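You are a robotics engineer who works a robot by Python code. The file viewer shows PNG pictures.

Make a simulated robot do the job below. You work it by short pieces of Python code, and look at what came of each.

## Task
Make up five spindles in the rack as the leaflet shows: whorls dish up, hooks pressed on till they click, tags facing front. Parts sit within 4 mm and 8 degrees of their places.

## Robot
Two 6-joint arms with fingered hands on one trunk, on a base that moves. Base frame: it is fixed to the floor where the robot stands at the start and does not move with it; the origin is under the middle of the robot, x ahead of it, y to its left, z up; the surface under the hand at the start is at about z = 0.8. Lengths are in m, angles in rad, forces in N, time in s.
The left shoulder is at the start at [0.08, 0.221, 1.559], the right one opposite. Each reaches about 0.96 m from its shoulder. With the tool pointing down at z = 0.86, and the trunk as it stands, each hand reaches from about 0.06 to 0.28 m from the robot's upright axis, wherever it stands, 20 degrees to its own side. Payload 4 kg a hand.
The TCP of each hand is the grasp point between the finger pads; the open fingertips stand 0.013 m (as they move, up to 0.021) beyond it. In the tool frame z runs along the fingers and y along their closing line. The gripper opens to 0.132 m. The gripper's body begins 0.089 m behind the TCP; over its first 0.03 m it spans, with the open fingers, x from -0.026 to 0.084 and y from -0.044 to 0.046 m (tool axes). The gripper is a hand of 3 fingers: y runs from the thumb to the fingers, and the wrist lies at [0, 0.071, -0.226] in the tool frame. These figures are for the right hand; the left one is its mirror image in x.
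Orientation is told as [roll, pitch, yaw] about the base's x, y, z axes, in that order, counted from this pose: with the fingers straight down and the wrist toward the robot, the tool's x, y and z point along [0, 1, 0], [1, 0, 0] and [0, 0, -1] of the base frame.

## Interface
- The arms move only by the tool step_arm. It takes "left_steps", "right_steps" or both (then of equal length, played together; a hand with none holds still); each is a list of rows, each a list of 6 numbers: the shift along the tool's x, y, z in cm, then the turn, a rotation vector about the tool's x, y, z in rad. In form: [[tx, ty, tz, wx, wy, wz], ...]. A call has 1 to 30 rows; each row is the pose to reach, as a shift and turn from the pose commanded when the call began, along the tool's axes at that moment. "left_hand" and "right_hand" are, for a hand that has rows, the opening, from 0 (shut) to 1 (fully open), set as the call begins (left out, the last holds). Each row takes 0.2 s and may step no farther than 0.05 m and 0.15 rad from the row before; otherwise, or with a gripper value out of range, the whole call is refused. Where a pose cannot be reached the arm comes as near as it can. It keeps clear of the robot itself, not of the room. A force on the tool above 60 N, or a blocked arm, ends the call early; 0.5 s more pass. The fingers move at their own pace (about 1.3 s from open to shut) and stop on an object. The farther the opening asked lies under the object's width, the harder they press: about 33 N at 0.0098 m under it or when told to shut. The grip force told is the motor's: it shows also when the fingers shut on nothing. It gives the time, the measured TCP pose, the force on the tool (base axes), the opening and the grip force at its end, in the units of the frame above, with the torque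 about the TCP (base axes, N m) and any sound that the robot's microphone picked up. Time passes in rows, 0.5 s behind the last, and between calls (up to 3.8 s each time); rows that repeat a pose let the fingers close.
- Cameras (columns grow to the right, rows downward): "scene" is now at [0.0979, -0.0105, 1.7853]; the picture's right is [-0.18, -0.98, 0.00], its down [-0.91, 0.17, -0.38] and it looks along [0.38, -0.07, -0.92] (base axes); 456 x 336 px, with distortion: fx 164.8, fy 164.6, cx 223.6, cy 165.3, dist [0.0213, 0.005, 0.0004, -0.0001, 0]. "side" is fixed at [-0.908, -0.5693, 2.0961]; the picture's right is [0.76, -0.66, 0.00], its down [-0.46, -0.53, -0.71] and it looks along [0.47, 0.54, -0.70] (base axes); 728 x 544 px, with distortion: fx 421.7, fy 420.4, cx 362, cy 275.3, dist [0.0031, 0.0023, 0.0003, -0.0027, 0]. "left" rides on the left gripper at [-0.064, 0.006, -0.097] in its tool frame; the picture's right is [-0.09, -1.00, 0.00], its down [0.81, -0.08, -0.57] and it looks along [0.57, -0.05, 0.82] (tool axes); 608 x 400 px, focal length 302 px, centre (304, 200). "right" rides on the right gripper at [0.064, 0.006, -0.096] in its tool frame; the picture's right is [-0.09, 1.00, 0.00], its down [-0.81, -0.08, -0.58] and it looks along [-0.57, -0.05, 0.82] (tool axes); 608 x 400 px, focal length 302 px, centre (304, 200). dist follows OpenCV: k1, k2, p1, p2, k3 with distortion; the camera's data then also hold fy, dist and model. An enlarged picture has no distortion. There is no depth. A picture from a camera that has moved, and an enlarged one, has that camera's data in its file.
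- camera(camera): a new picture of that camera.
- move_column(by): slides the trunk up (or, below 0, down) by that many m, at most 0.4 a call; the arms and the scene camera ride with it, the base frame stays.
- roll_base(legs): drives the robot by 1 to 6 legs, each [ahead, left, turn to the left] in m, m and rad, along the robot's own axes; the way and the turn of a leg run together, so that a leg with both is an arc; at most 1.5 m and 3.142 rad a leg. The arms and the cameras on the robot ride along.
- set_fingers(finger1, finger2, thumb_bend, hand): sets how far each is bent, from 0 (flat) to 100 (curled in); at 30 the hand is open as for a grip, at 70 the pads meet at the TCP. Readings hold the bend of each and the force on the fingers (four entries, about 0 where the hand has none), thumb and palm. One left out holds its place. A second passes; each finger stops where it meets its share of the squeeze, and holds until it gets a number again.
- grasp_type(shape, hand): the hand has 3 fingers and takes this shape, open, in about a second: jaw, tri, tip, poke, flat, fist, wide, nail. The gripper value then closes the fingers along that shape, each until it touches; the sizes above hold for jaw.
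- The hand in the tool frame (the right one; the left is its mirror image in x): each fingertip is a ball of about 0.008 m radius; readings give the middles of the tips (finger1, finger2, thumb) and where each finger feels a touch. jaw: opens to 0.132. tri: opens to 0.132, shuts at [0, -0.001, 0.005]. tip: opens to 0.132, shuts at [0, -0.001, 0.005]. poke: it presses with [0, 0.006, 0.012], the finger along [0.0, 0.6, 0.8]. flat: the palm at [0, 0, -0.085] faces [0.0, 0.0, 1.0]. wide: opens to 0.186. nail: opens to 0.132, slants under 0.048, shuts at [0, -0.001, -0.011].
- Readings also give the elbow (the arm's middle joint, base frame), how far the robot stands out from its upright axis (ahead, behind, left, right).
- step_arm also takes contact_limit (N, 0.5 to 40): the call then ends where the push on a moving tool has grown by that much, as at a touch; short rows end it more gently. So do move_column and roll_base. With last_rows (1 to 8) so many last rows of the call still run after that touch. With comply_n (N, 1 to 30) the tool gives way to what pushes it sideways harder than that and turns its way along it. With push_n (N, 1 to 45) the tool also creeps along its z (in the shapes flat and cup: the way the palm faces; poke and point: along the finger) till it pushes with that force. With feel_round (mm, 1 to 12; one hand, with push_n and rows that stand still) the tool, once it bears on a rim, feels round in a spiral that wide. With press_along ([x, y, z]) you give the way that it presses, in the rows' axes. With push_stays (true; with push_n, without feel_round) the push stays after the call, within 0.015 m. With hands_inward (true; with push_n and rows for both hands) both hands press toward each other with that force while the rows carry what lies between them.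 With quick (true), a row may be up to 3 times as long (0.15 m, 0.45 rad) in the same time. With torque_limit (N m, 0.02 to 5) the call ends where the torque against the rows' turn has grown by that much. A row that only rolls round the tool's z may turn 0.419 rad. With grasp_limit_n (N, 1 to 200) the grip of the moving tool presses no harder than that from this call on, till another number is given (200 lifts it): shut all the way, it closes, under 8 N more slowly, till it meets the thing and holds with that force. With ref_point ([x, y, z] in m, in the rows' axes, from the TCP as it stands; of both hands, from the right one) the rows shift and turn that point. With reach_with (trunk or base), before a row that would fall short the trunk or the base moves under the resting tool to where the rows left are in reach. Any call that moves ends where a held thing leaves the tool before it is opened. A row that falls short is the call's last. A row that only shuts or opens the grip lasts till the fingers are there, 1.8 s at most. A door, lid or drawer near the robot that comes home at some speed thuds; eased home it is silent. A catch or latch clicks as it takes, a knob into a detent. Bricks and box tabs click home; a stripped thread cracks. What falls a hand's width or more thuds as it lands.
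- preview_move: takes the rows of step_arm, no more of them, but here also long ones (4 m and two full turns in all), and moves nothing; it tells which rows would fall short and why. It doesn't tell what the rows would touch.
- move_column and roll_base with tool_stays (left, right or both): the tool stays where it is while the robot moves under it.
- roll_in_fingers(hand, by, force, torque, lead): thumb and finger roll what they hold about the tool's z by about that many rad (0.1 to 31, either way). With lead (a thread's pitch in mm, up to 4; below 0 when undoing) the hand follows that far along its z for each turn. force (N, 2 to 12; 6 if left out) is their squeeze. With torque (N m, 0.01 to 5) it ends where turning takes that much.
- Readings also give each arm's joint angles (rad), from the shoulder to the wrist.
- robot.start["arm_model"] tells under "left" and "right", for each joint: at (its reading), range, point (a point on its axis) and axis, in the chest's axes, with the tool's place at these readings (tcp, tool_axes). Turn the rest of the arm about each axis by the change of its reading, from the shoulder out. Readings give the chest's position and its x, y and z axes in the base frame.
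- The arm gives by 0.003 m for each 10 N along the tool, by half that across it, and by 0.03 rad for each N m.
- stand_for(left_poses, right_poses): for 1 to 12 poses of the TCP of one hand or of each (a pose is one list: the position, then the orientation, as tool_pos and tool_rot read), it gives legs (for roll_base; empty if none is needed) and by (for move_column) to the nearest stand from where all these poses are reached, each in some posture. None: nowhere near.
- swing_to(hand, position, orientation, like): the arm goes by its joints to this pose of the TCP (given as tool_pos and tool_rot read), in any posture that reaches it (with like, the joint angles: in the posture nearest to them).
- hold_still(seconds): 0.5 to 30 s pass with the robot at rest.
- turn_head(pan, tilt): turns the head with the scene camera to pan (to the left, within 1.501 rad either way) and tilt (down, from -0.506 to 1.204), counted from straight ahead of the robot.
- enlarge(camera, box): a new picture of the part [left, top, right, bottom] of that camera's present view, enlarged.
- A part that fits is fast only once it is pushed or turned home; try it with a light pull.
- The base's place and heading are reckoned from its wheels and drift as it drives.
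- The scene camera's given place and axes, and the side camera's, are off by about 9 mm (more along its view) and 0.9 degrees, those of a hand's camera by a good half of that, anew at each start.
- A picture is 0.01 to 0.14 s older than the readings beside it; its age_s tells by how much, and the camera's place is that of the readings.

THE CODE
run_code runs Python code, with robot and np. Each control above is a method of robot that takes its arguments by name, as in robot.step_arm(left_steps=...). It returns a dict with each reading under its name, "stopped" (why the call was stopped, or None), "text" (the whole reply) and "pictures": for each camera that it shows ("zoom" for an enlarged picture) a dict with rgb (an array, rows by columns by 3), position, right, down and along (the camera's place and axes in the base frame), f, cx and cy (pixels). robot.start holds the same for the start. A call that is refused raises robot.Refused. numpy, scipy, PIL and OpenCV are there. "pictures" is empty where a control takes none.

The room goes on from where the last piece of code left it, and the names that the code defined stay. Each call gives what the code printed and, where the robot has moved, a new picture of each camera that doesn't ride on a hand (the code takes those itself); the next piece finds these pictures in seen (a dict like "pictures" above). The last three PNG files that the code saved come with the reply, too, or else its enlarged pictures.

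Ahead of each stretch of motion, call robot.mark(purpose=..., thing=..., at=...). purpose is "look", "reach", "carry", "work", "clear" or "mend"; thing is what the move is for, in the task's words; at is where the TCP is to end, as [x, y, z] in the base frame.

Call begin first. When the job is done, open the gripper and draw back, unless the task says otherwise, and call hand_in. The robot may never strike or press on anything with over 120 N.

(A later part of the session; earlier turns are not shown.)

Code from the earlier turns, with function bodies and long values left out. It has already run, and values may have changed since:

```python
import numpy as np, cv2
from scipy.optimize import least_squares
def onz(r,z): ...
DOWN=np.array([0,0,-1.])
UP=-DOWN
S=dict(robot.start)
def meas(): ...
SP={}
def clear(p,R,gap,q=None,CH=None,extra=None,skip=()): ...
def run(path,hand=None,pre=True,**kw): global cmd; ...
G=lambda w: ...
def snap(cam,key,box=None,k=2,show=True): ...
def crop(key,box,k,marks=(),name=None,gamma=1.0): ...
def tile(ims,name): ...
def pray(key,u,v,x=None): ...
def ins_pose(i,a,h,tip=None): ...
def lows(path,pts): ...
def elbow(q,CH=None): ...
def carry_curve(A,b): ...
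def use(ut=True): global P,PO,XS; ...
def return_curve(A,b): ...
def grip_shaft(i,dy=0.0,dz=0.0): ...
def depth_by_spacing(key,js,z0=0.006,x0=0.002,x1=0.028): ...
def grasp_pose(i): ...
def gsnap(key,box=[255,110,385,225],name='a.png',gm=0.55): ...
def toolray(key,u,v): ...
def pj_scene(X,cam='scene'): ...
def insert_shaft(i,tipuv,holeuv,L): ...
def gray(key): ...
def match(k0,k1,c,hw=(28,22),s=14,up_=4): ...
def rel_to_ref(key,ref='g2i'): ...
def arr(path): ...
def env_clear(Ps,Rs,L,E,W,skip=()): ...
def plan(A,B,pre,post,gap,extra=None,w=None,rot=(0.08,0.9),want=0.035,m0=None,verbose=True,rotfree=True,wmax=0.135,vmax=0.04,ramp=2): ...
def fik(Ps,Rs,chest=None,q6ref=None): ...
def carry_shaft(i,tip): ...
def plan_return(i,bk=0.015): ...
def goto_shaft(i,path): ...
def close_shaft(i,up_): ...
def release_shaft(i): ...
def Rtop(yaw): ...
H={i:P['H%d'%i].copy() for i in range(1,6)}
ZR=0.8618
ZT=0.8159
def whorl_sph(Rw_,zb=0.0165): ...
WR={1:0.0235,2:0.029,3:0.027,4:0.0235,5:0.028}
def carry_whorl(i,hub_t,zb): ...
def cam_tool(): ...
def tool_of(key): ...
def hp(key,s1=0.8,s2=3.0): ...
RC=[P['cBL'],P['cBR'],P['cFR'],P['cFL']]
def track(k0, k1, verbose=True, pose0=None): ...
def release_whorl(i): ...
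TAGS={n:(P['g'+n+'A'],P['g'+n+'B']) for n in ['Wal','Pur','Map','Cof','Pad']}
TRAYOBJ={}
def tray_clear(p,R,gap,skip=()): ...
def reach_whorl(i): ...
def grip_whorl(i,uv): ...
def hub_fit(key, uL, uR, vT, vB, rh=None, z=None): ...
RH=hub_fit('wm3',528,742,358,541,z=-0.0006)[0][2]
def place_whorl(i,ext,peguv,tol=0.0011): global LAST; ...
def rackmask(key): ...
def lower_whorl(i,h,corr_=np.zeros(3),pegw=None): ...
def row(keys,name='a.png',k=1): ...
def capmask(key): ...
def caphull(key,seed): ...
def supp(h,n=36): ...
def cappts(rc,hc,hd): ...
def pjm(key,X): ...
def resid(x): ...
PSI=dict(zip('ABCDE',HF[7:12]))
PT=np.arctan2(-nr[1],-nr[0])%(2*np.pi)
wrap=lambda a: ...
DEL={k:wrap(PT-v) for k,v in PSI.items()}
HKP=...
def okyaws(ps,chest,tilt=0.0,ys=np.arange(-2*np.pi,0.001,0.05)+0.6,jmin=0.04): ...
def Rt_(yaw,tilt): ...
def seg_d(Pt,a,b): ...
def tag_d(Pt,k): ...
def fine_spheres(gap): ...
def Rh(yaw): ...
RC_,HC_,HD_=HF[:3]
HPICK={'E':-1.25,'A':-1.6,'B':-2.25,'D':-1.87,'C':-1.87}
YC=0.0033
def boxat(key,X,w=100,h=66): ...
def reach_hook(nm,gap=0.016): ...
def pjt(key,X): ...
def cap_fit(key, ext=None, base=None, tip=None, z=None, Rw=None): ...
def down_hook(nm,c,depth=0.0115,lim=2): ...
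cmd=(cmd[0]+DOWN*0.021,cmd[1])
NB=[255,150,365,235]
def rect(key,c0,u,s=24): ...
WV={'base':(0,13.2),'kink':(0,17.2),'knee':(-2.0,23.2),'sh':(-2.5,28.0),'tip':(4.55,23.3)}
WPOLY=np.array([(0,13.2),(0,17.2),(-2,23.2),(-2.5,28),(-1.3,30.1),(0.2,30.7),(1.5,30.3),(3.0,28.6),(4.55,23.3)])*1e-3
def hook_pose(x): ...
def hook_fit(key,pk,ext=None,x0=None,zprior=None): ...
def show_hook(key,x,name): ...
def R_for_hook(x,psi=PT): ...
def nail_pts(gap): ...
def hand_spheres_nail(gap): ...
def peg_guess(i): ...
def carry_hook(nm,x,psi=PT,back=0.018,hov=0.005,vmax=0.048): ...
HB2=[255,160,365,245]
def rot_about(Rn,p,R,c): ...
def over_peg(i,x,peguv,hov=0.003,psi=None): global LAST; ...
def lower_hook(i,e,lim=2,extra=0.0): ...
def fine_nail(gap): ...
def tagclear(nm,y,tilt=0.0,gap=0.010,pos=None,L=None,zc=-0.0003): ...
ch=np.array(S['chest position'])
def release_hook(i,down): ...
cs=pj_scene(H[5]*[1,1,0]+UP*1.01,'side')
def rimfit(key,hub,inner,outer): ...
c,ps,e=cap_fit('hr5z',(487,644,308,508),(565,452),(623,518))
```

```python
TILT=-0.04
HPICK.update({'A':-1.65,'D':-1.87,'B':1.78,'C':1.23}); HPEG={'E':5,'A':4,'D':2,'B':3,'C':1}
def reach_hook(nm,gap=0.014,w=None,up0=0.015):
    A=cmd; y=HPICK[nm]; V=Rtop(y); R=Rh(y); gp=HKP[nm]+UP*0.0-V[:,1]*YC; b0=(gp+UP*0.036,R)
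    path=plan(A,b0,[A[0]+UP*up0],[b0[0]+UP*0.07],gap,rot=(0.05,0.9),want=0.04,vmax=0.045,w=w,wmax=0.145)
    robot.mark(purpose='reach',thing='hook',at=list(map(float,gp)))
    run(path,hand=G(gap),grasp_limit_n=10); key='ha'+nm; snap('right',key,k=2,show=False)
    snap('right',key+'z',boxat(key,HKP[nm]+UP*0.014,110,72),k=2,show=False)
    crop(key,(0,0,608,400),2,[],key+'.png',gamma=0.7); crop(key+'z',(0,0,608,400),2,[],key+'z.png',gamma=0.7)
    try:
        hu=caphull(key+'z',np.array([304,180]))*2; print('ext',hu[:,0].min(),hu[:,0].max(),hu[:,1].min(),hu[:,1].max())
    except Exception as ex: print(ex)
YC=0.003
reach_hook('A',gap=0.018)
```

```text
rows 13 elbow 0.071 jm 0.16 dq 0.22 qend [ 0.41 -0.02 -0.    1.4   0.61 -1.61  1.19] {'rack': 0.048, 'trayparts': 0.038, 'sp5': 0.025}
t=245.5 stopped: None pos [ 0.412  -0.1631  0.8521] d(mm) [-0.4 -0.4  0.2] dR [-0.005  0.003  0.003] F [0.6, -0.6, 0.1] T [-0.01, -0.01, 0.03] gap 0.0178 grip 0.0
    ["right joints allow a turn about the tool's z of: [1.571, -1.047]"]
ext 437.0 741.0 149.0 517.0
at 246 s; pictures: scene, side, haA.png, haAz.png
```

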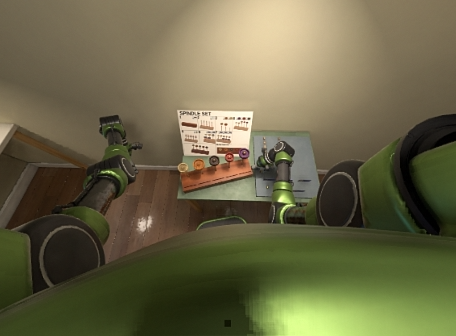

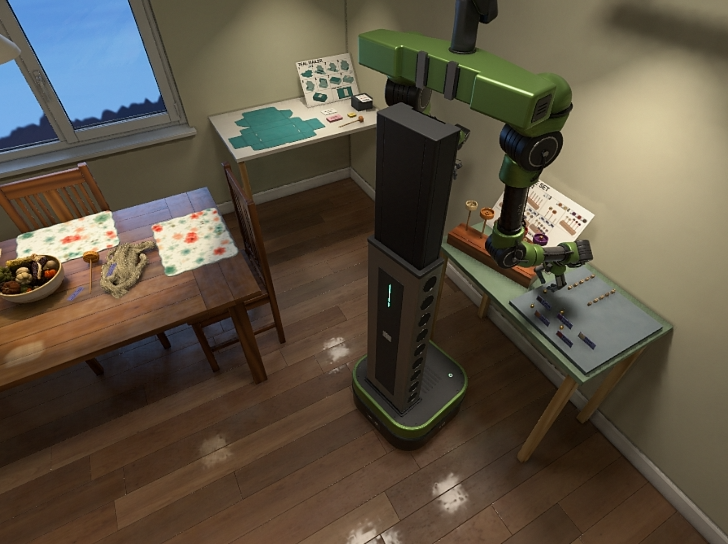

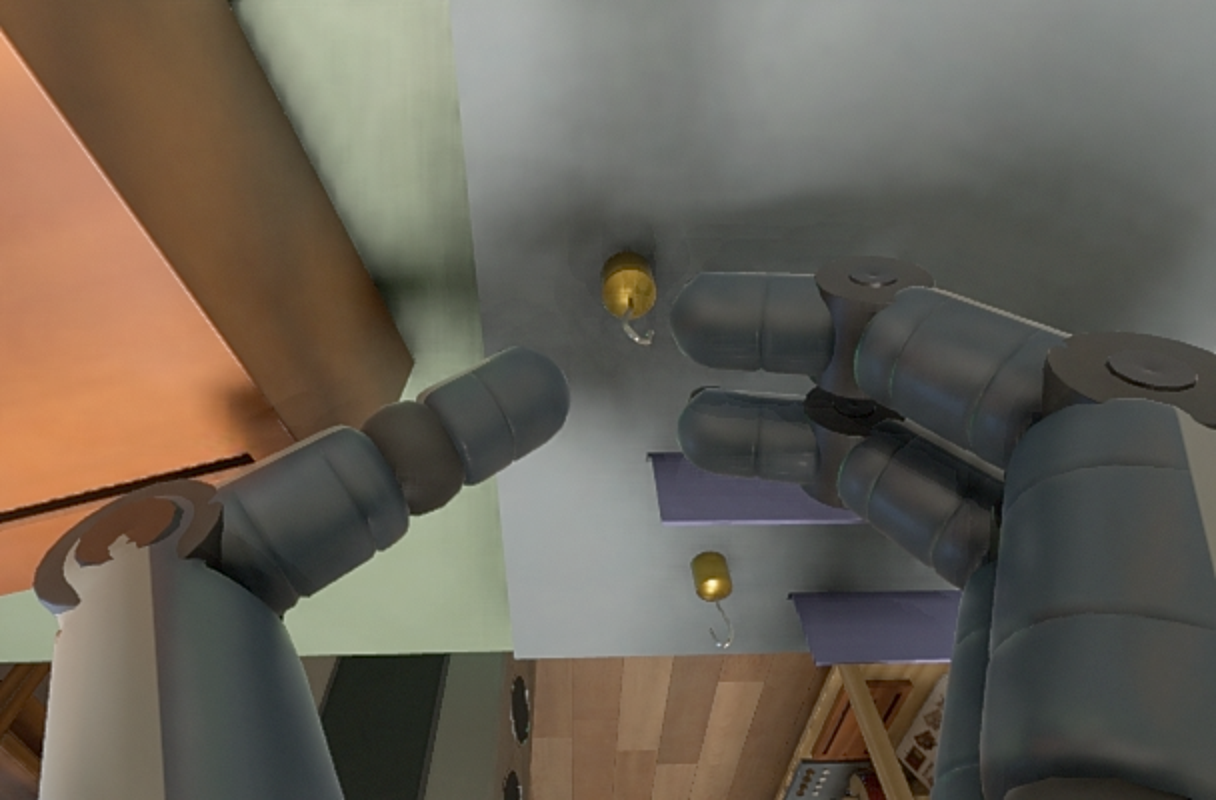

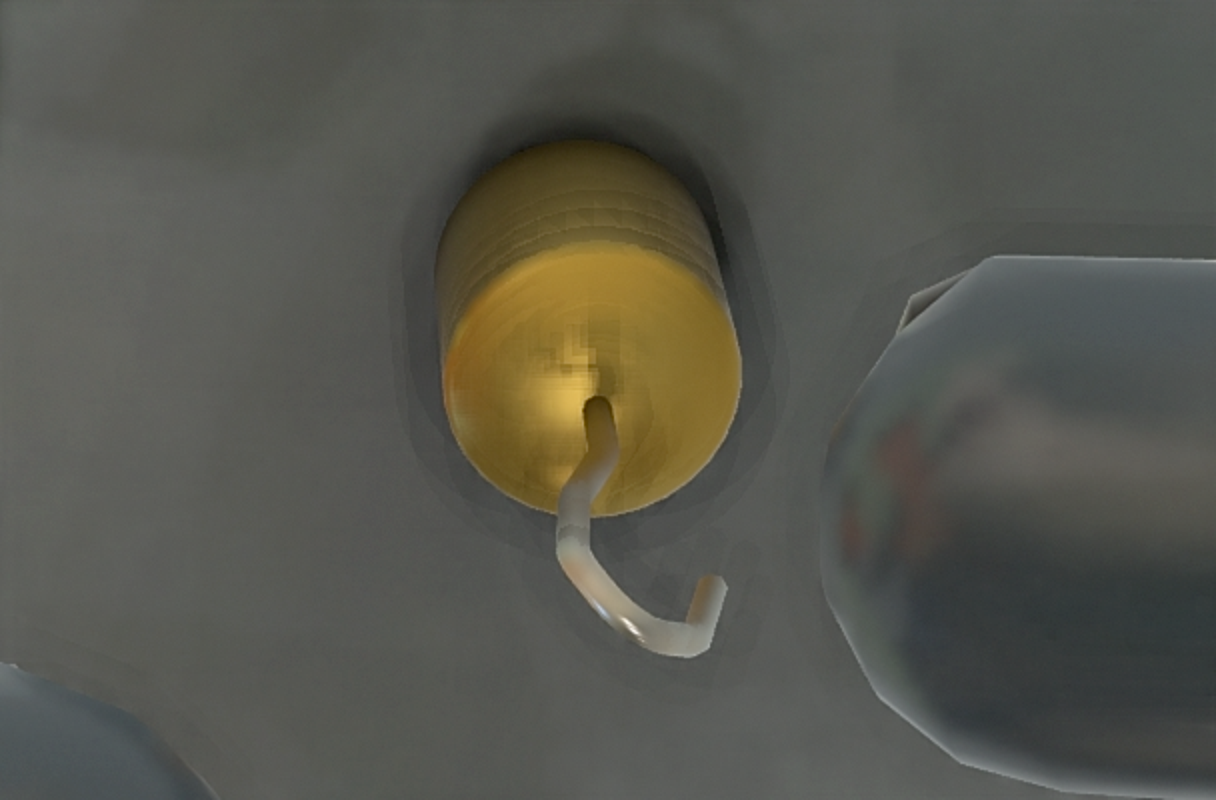

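```python
c,ps,e=cap_fit('haAz',(434,742,140,518),(597,407),(712,586)); print(c,Rtop(HPICK['A']).T@c,ps,e)
print(RC)
capw=0.5*(cmd[0]+meas()[0])+c; print(capw)
print('rack end seen at',[onz(pray('haA',*uv),ZR) for uv in ((10,28),(295,440))])
for y in np.arange(-1.0,-2.7,-0.15):
    R=Rh(y); p=capw-Rtop(y)[:,1]*YC; p[2]=0.8158; cl=clear(p,R,0.012); Q,E_,W_,eb,jm=fik(p[None],R[None]); 
    print(round(y,2),{k:round(v,4) for k,v in cl.items() if v<0.04 and k not in('trayparts','table')},tagclear('A',y,TILT,0.012,pos=capw*[1,1,0]+UP*ZT)[:2],np.round(jm,2),'place',round(y+wrap(PT-ps),2))
```

```text
[ 0.0009 -0.0031 -0.0356] [0.0011 0.003  0.0356] 3.920522594627147 [ 1.7 -1.8 -1.2 -1.1 -1.   1.3  1.1  0.9]
[array([0.4718, 0.3231, 0.8619]), array([ 0.5007, -0.0957,  0.8616]), array([ 0.3915, -0.1033,  0.8619]), array([0.3624, 0.3155, 0.8618])]
[ 0.4131 -0.166   0.8164]
rack end seen at [array([ 0.4779, -0.0978,  0.8618]), array([ 0.4121, -0.1008,  0.8618])]
-1.0 {'rack': 0.0082} ('Wal', np.float64(0.03695202050054916)) [0.24] place -1.71
-1.15 {'rack': -0.0001} ('Wal', np.float64(0.04177738480836368)) [0.28] place -1.86
-1.3 {'rack': -0.0042} ('Wal', np.float64(0.04137881377870915)) [0.34] place -2.01
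-1.45 {'rack': -0.0054} ('Wal', np.float64(0.0392130580622734)) [0.4] place -2.16
-1.6 {'rack': -0.0052} ('Wal', np.float64(0.03722475859546568)) [0.47] place -2.31
-1.75 {'rack': -0.0036} ('Wal', np.float64(0.034860932875556326)) [0.55] place -2.46
-1.9 {'rack': -0.0007, 'sp5': 0.0389} ('Wal', np.float64(0.030045270301608935)) [0.63] place -2.61
-2.05 {'rack': 0.0035, 'sp5': 0.0387} ('Wal', np.float64(0.024832241199132726)) [0.72] place -2.76
-2.2 {'rack': 0.0089, 'sp5': 0.0396} ('Wal', np.float64(0.020216120844266387)) [0.81] place -2.91
-2.35 {'rack': 0.0153} ('Wal', np.float64(0.016311586539367907)) [0.9] place -3.06
-2.5 {'rack': 0.0227} ('Wal', np.float64(0.01319550661052651)) [1.] place -3.21
-2.65 {'rack': 0.0307} ('Wal', np.float64(0.01089144384075777)) [1.02] place -3.36
at 246 s; pictures: none, as the robot has not moved
```

```python
A=cmd; y0=HPICK['A']; y1=-0.88; path=[]
for f in (0.08,0.25,0.44,0.63,0.8,0.94,1):
    y=y0+(y1-y0)*f; p=capw-Rtop(y)[:,1]*YC; p[2]=A[0][2]-0.016*f**1.5; path.append((p,Rh(y)))
print(min(clear(p,R,0.018)['rack'] for p,R in path), clear(path[-1][0]*[1,1,0]+UP*0.8158,path[-1][1],0.014))
run(path,hand=G(0.014)); HPICK['A']=y1
def look_cap(nm,key):
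    snap('right',key+'f',k=2,show=False); snap('right',key,boxat(key+'f',HKP[nm]+UP*0.014,110,76),k=2,show=False); crop(key,(0,0,608,400),2,[],key+'.png',gamma=0.7)
    hu=caphull(key,np.array([304,180]))*2; print('ext',hu[:,0].min(),hu[:,0].max(),hu[:,1].min(),hu[:,1].max())
look_cap('A','hbA')
```

```text
0.01503238460312262 {'table': 0.01499776029011803, 'wall': 0.2042263728372306, 'rack': 0.015371110507748753, 'leaf': 0.09823593333454839, 'trayparts': -0.025508638856594074, 'sp1': 0.3581889836885845, 'sp2': 0.2721176538317792, 'sp3': 0.19483314324360673, 'sp4': 0.12192178108556617, 'sp5': 0.0418706661561089}
t=247.3 stopped: None pos [ 0.4118 -0.1642  0.8354] d(mm) [ 0.6 -0.5 -0.5] dR [-0.    -0.003 -0.002] F [0.3, -0.6, 0.2] T [0.01, 0.03, 0.0] gap 0.0128 grip 0.1
    ["right joints allow a turn about the tool's z of: [2.269, -3.665]"]
ext 451.0 761.0 115.0 509.0
at 247 s; pictures: scene, side, hbA.png
```

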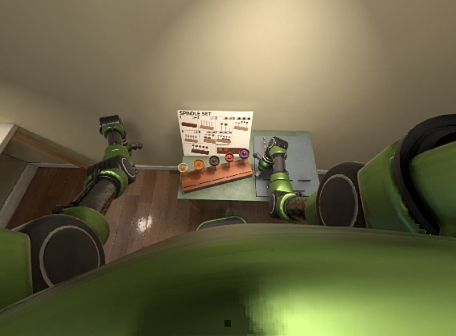

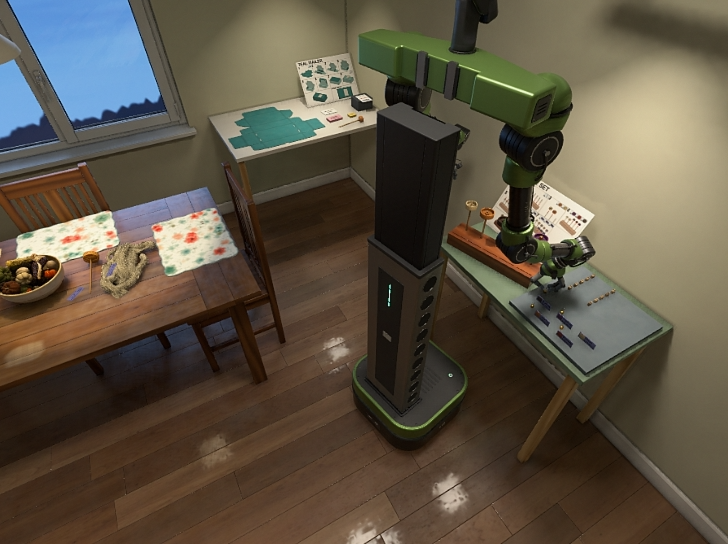

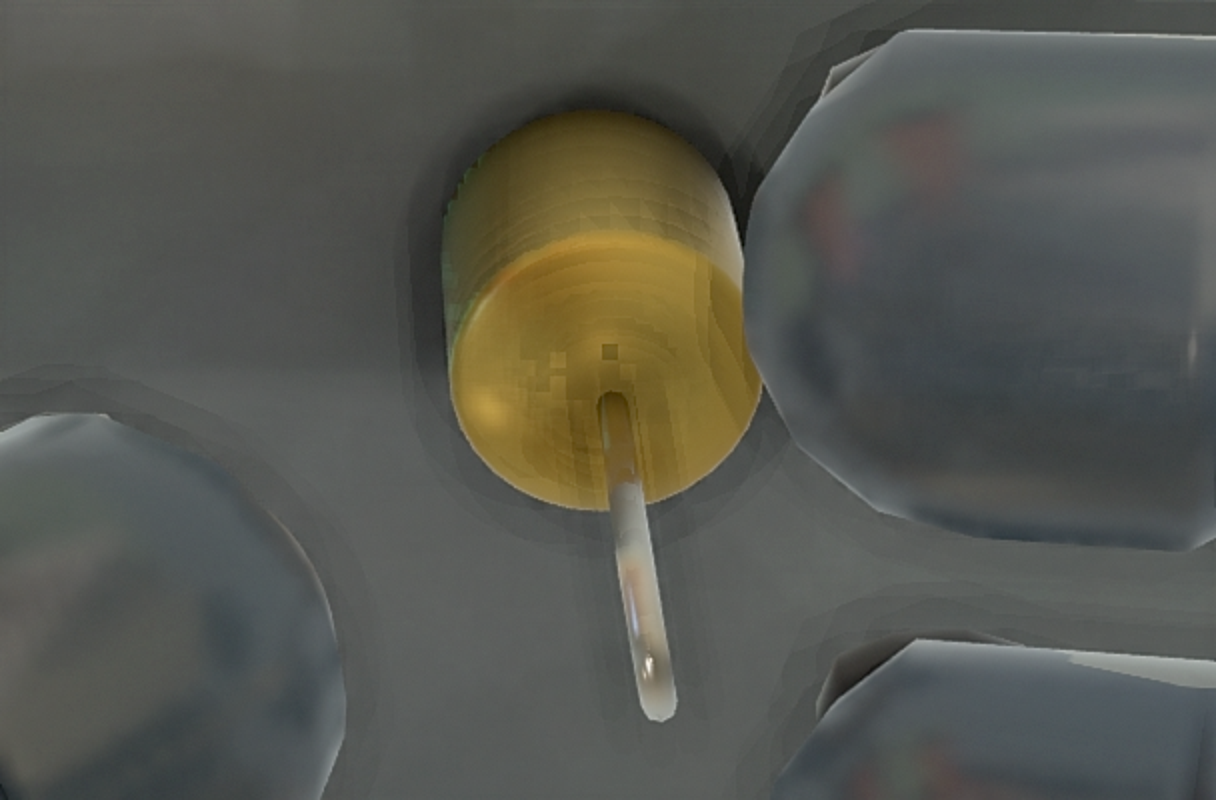

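```python
def grip_hook(nm,c,over=0.0014,gap=0.011):
    A=cmd; V=Rtop(HPICK[nm]); err=meas()[0]-A[0]; ez=err[2]; err[2]=0
    d=c-V[:,1]*YC; d[2]=0; tot=-c[2]-0.5*ez+over; n=int(np.ceil((tot-0.006)/0.0045))
    zs=list(np.linspace(0,tot-0.006,n+1)[1:])+[tot-0.003,tot-0.001,tot]; zs[0]*=0.6
    path=[(A[0]+(d+0.4*err)*min(1,0.5*(k+1))+DOWN*z,A[1]) for k,z in enumerate(zs)]
    r=run(path,contact_limit=9,**({} if gap is None else dict(hand=G(gap)))); print(r.get('right_touch'),S['right_finger forces'])
    snap('right','hd'+nm,NB,k=2,show=False)
    hu=caphull('hd'+nm,np.array([360,180]))*2; ex=(hu[:,0].min(),hu[:,0].max(),None,hu[:,1].max()); c2,_,e=cap_fit('hd'+nm,ex,z=0.0003); print('cap now',np.round(V.T@c2*1000,1),e)
    return c2
def close_hook(nm,c2=None,push=6):
    A=cmd; V=Rtop(HPICK[nm])
    r=run([A]*4,hand=0.0,push_n=push,grasp_limit_n=3); print(r.get('right_touch'),S['right_finger forces'],S['right_fingertips'])
    snap('right','hg'+nm,HB2,k=2,show=False); crop('hg'+nm,(0,0,608,400),2,[],'hg%s.png'%nm,gamma=0.6)
c,ps_,e=cap_fit('hbA',(442,763,110,511),(613,404)); print(c,Rtop(HPICK['A']).T@c,e); PSI['A']=ps
c2=grip_hook('A',c,gap=None)
v_=Rtop(HPICK['A']).T@c2
crop('hdA',(0,0,608,400),2,[],'a.png',gamma=0.6)
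if abs(v_[0])<0.0013 and abs(v_[1]-YC)<0.0015: close_hook('A')
```

```text
[ 0.0015 -0.0023 -0.0192] [-0.0003  0.0027  0.0192] [ 0.4  0.5 -0.4 -1.2 -0.8  1.5]
t=249.3 stopped: None pos [ 0.4104 -0.1649  0.8156] d(mm) [-0.6 -1.   0.5] dR [ 0.001 -0.002 -0.002] F [-1.2, 1.4, 4.8] T [0.07, 0.04, 0.01] gap 0.014 grip 0.1
    ["right joints allow a turn about the tool's z of: [2.443, -3.665]"]
[None, None, [0.0001, -0.0136, -0.0017]] [0.0, 0.0, 0.0, 0.1, 4.3, 0.0]
cap now [-0.8  2.9 -0.3] [-1.   0.9  0.1]
t=250.8 stopped: None pos [ 0.4098 -0.1647  0.815 ] d(mm) [-1.5 -0.8  0.9] dR [-0.    -0.003 -0.002] F [-1.9, 0.6, 6.0] T [0.02, 0.04, 0.03] gap 0.0015 grip 3.6
    ["right joints allow a turn about the tool's z of: [2.443, -3.665]"]
[[0.0065, 0.0054, -0.0107], [-0.005, 0.0042, -0.0113], [-0.0009, -0.0064, -0.0062]] [2.0, 1.9, 0.1, 0.0, 7.2, 0.0] [[0.0118, 0.0083, -0.0106], [-0.0122, 0.0069, -0.0103], [0.0002, -0.0101, -0.0131]]
at 251 s; pictures: scene, side, a.png, hgA.png
```

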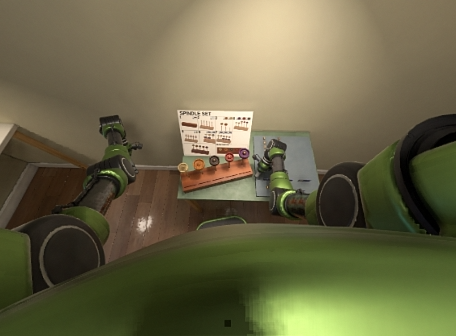

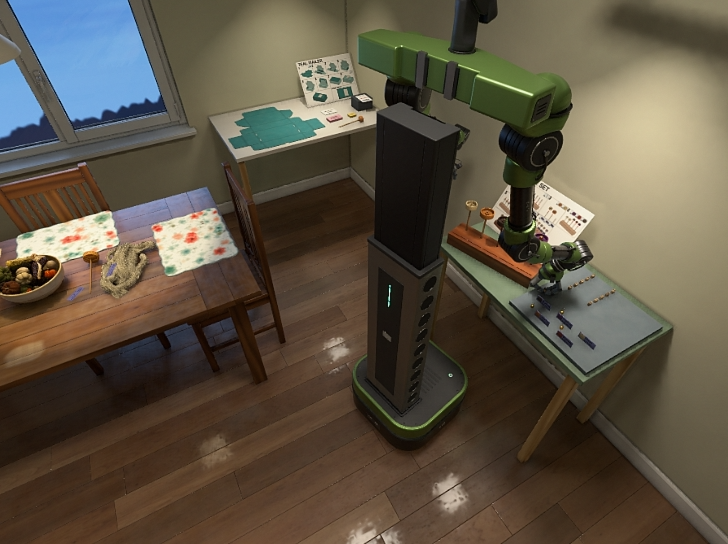

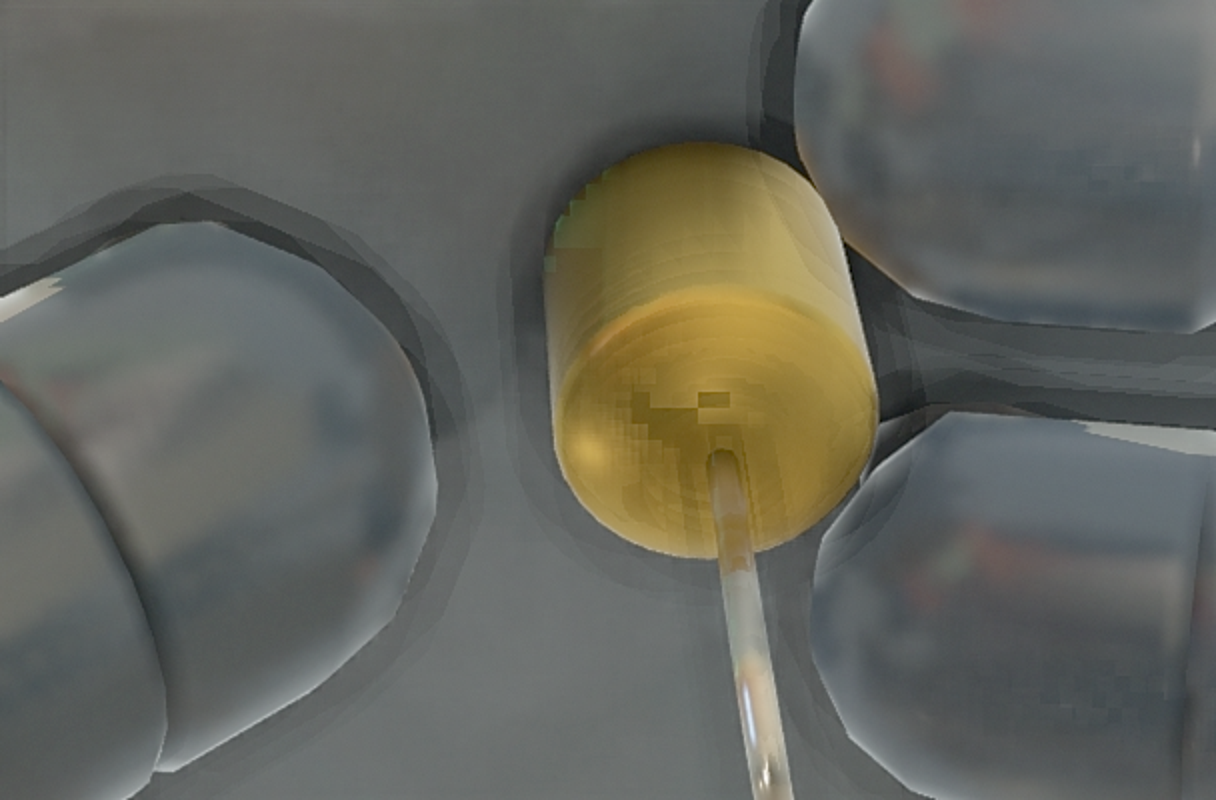

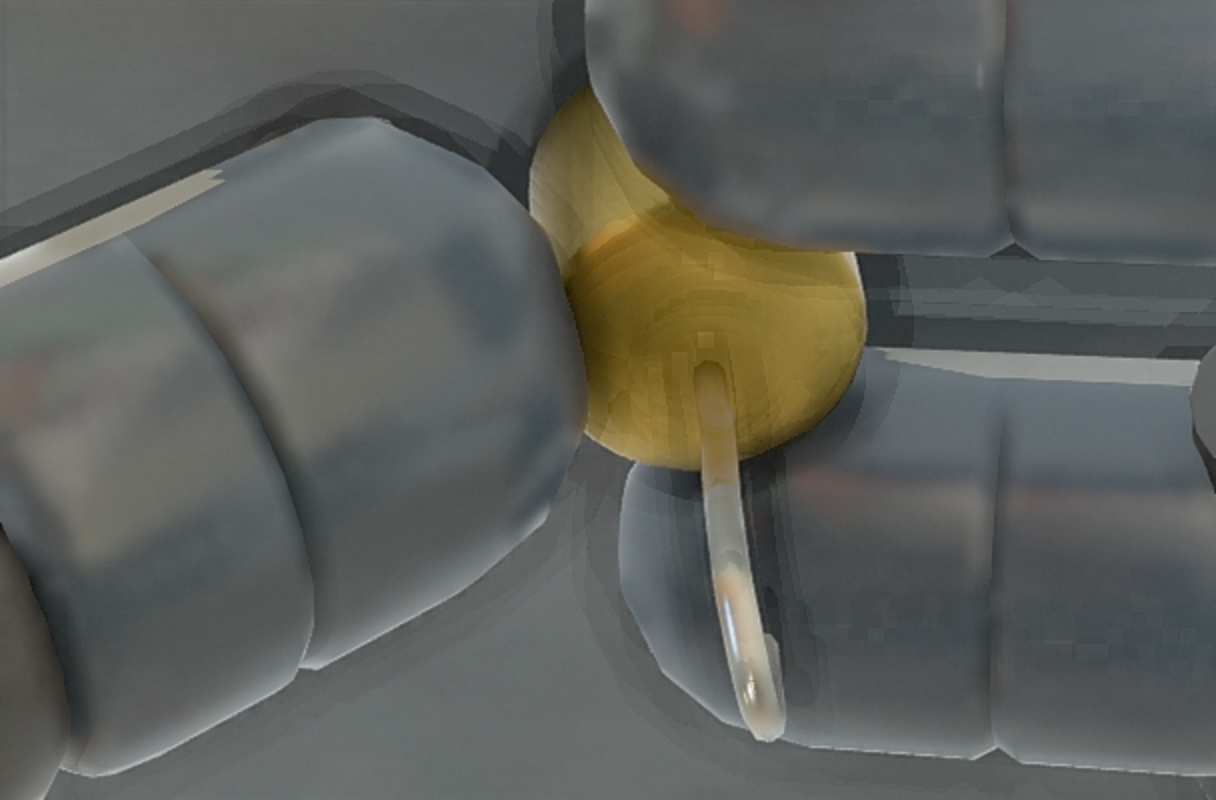

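```python
def hook_fit(key,pk,ext=None,x0=None,spin=None):
    pts=cappts(RC_,HC_,HD_); dense=np.concatenate([np.linspace(WPOLY[k],WPOLY[k+1],12) for k in range(len(WPOLY)-1)])
    def res(x):
        c,u,a=hook_pose(x); w=np.cross(a,u); out=[]
        for n_,uv in pk.items():
            if n_=='end':
                q=pjt(key,c+dense@np.array([u,a])); wt=np.exp((q[:,1]-q[:,1].max())/3); out+=[((q[:,0]@wt)/wt.sum()-uv[0])*(0.7 if spin is not None else 0.2),q[:,1].max()+18-uv[1]]
            else: out+=list((pjt(key,c+1e-3*(WV[n_][0]*u+WV[n_][1]*a))[0]-uv)*(1 if n_ in('base','tip') else np.array([1,0.35])))
        if ext is not None:
            uv=pjt(key,c+pts@np.array([u,w,a])); m=[uv[:,0].min(),uv[:,0].max(),uv[:,1].min(),uv[:,1].max()]; out+=[m[j]-ext[j] for j in range(4) if ext[j] is not None]
        out.append((x[0]+0.0002)/0.0001)
        if spin is not None: out.append(wrap(x[5]-spin)/0.03)
        return np.array(out)
    s=min((least_squares(res,[0,0.003,0,0,0,a] if x0 is None else x0,x_scale=[1e-3]*3+[0.05]*3) for a in (0,1.6,3.1,4.7)),key=lambda s:s.cost)
    c,u,a=hook_pose(s.x); print('bottom',np.round(c*1000,2),'up',np.round(a,3),'open',np.round(u,2),'res',np.round(s.fun,1)); return s.x
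def spin_of(nm): u=cmd[1].T@np.array([np.cos(PSI[nm]),np.sin(PSI[nm]),0]); return np.arctan2(u[1],u[0])
xg=hook_fit('hgA',dict(base=(710,373),end=(767,741),tip=(768,643)),(529,868,None,471),spin=spin_of('A')); print('true up',cmd[1].T@UP)
def carry_hook(nm,x,psi=PT,back=0.018,hov=0.005,vmax=0.048,w=None):
    i=HPEG[nm]; A=cmd; R=R_for_hook(x,psi); c,u,a=hook_pose(x); fin=peg_guess(i)+UP*hov-R@c; xh=R[:,0]*[1,1,0]
    b=(fin-xh*back+UP*0.002,R)
    lift=[(A[0]+UP*0.003,A[1]),(A[0]+UP*0.012,A[1]),(A[0]+UP*0.028,A[1])]; A2=lift[-1]
    path=lift+plan(A2,b,[A2[0]+UP*0.05,A2[0]+UP*0.11],[b[0]-xh*0.02+UP*0.04],0.004,rot=(0.05,0.92),want=0.035,vmax=vmax,wmax=0.148,w=w,ramp=1.5)
    robot.mark(purpose='carry',thing='hook',at=list(map(float,fin+DOWN*(hov+0.009))))
    r=run(path,grasp_limit_n=2); print(S['right_finger forces'],r.get('right_touch'))
    snap('right','hp%d'%i,k=2,show=False); snap('right','hp%dz'%i,[245,80,365,205],k=2,show=False); snap('right','hp%dh'%i,HB2,k=2,show=False)
    crop('hp%dz'%i,(0,0,608,400),2,[],'a.png',gamma=0.7); crop('hp%dh'%i,(0,0,608,400),2,[],'b.png',gamma=0.6)
del TRAYOBJ['hookA']
xA=np.array([-0.0002,0.0036,0.0005,-0.035,0,xg[5]])
carry_hook('A',xA)
```

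```text
bottom [-0.08  2.35 -0.49] up [ 0.005  0.044 -0.999] open [-0.99  0.17  0.  ] res [-0.7  0.3  2.5 -2.5 -0.7  4.3  2.6 -2.9 -1.7  1.2 -2.7]
true up [-0.      0.0403 -0.9992]
rows 13 elbow 0.020 jm 0.08 dq 0.19 qend [-0.11 -0.05  0.    1.9   0.71 -1.64  1.91] {'rack': 0.047, 'trayparts': 0.036, 'sp4': 0.031, 'sp5': 0.034}
t=254.6 stopped: None pos [0.4417 0.034  1.0163] d(mm) [-0.3 -0.9 -0.1] dR [ 0.001 -0.001 -0.002] F [0.8, 0.0, 0.3] T [0.0, 0.0, 0.03] gap 0.0011 grip 2.4
    ["right joints allow a turn about the tool's z of: [1.047, -0.524]"]
[1.7, 1.4, 0.1, 0.0, 1.4, 0.0] [[0.006, 0.0049, -0.0115], [-0.0044, 0.005, -0.0103], [0.0008, -0.0026, -0.0108]]
at 255 s; pictures: scene, side, a.png, b.png
```

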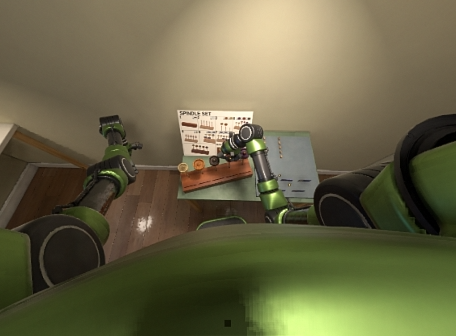

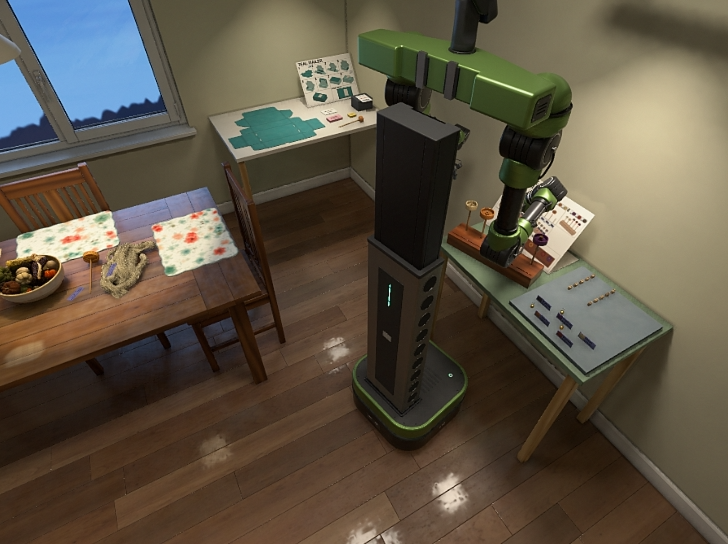

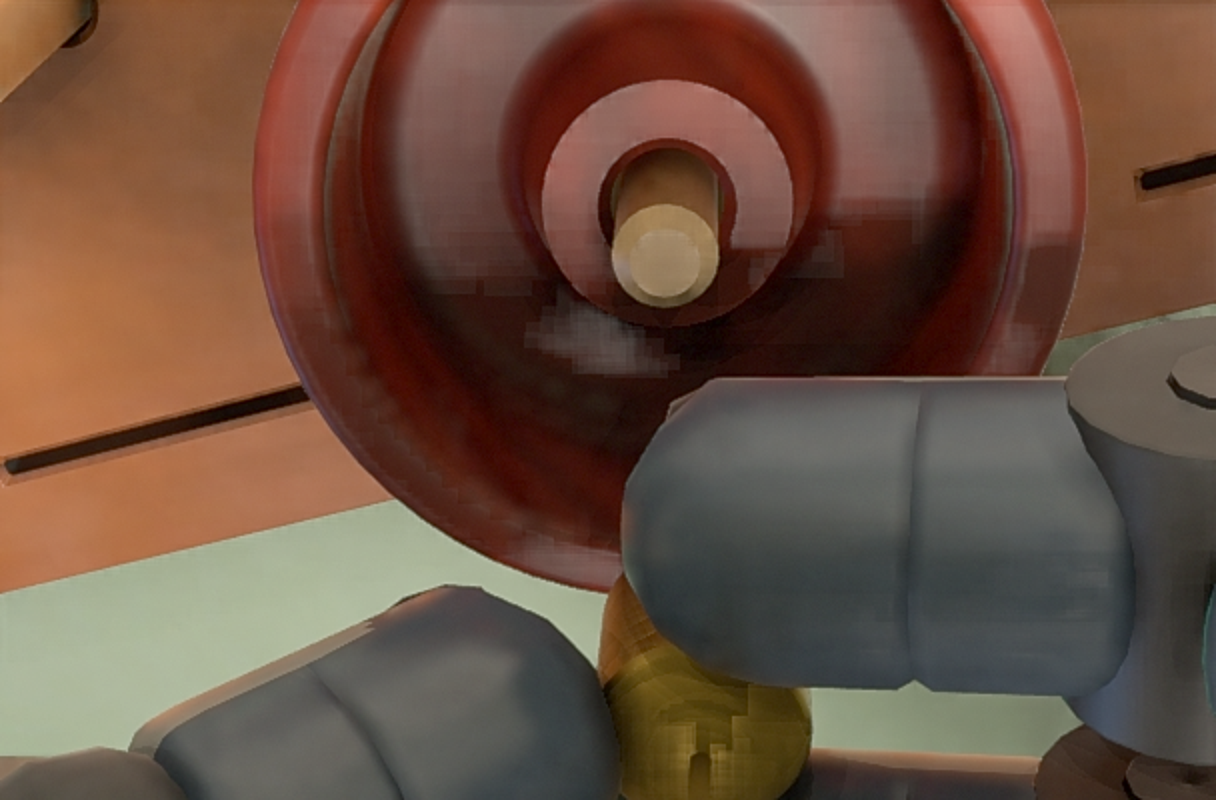

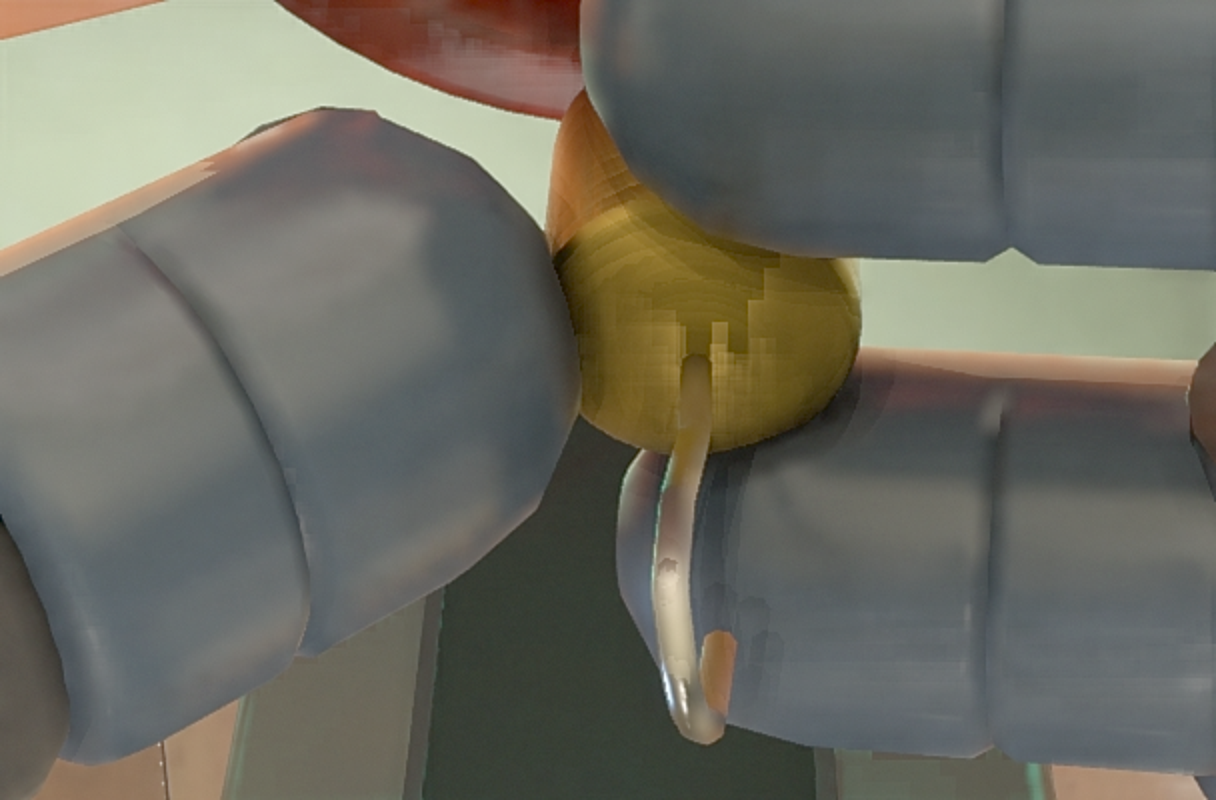

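```python
xA=hook_fit('hp4h',dict(base=(696,366),kink=(695,428),end=(705,745),tip=(720,642)),(547,861,None,454),spin=xg[5])
over_peg(4,xA,(665,263))
pegw,c_,e=LAST
```

```text
bottom [-0.31  3.45  1.19] up [-0.041 -0.065 -0.997] open [-0.99  0.14  0.03] res [ 3.6 -0.4  2.3  2.2 -2.5 -1.4  1.2  2.2 -4.6 -0.7 -1.5 -1.1  1. ]
peg [0.4602 0.0293 1.0088] lean [ 0.9 -0.3] in tool [19.8  2.8  7.2]
level by [0.0344 0.0377 0.    ]
t=255.5 stopped: None pos [0.4605 0.0323 1.015 ] d(mm) [-1.  -0.9  1.5] dR [ 0.004  0.004 -0.002] F [0.7, 0.3, -0.6] T [-0.02, 0.03, -0.02] gap 0.0011 grip 2.2
    ["right joints allow a turn about the tool's z of: [1.047, -0.524]"]
track n 4033 corr 0.97 dx [0.4  0.93 0.16] drot [ 0.0012 -0.0002 -0.    ]
peg - cap (base, mm) [ 0.93 -0.26 -2.25] tool [1.05 0.31 2.19]
at 256 s; pictures: scene, side, b.png, a.png
```

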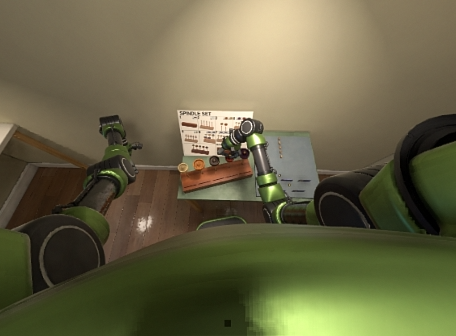

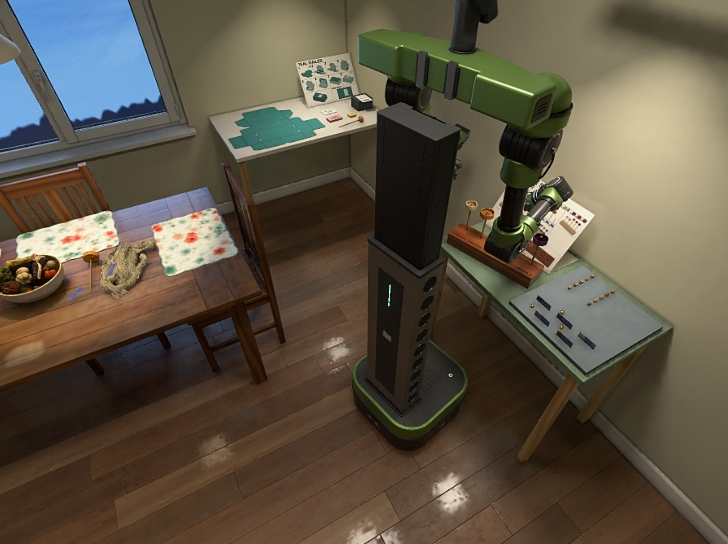

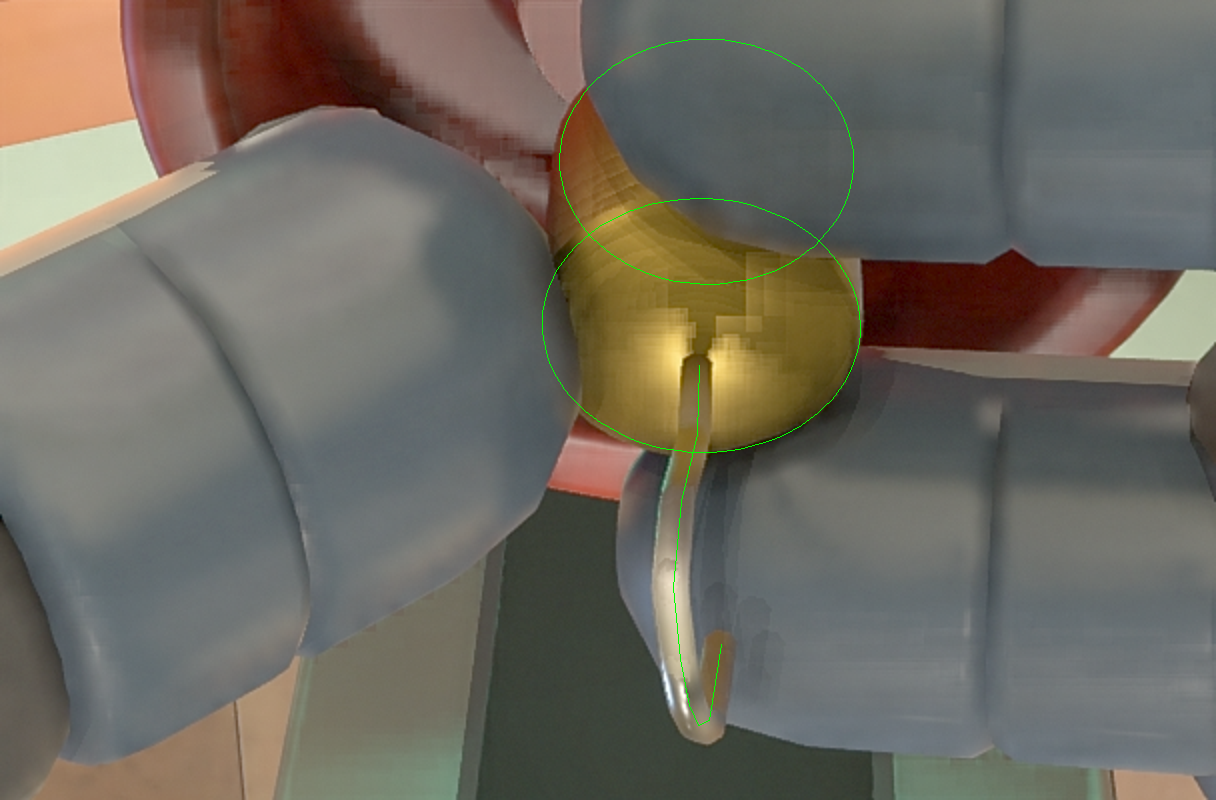

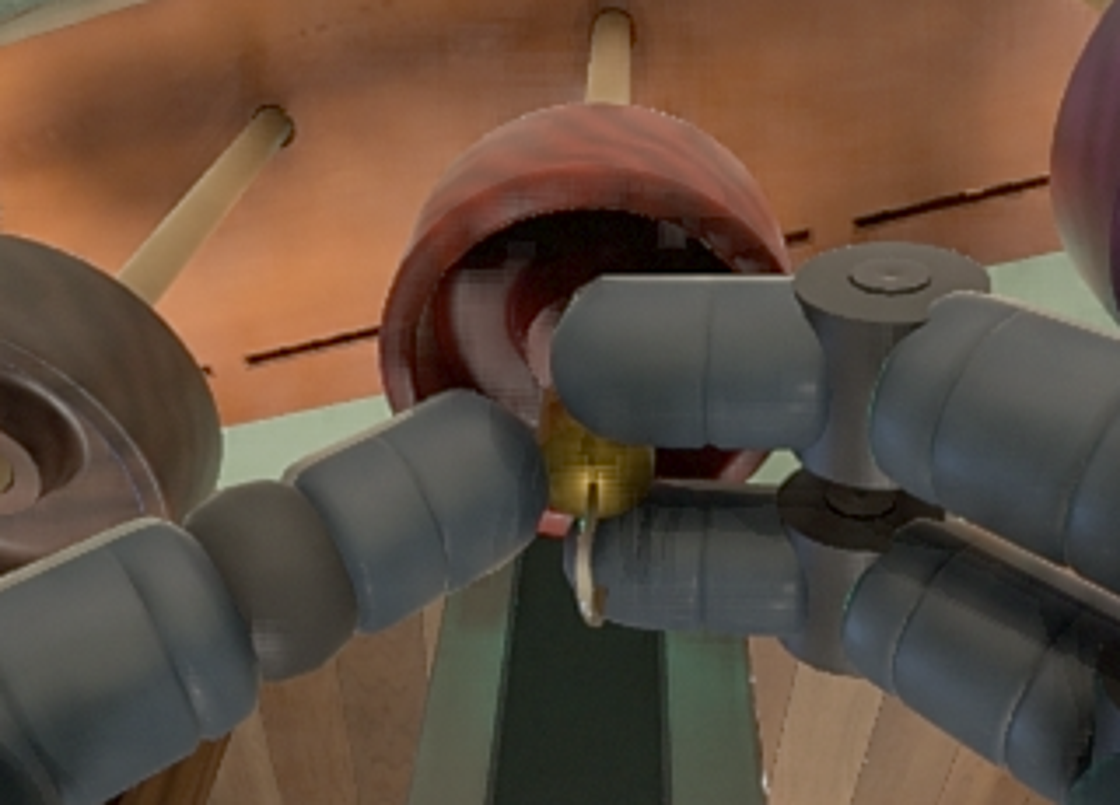

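```python
e2=e-cmd[1][:,0]*0.0003; e2[2]=e[2]-0.0005
r=lower_hook(4,e2)
show_hook('hl4h',xA,'b.png'); crop('hl4',(150,60,470,290),3.5,[],'a.png',gamma=0.7)
p1,R1=track('hp4','hl4'); print('peg in tool',np.round(R1.T@(pegw-p1)*1000,2))
```

```text
t=257.4 stopped: None pos [0.4621 0.0328 1.0032] d(mm) [-0.  -0.2  1. ] dR [ 0.003  0.001 -0.002] F [0.2, 0.5, 0.4] T [-0.03, 0.02, -0.04] gap 0.0011 grip 1.7
    ["right joints allow a turn about the tool's z of: [1.047, -0.524]"]
went 0.011248087562729658 top at 0.0027480875627297614 [2.3, 1.9, 0.0, 0.0, 1.7, 0.2] [[0.0076, 0.0091, -0.01], [-0.0075, 0.0078, -0.0089], [0.0008, -0.0029, -0.011]] []
track n 4997 corr 0.97 dx [-0.36 -1.33 -0.12] drot [-0.0001 -0.0001  0.0017]
peg in tool [-1.35  1.27 -6.11]
at 257 s; pictures: scene, side, b.png, a.png
```

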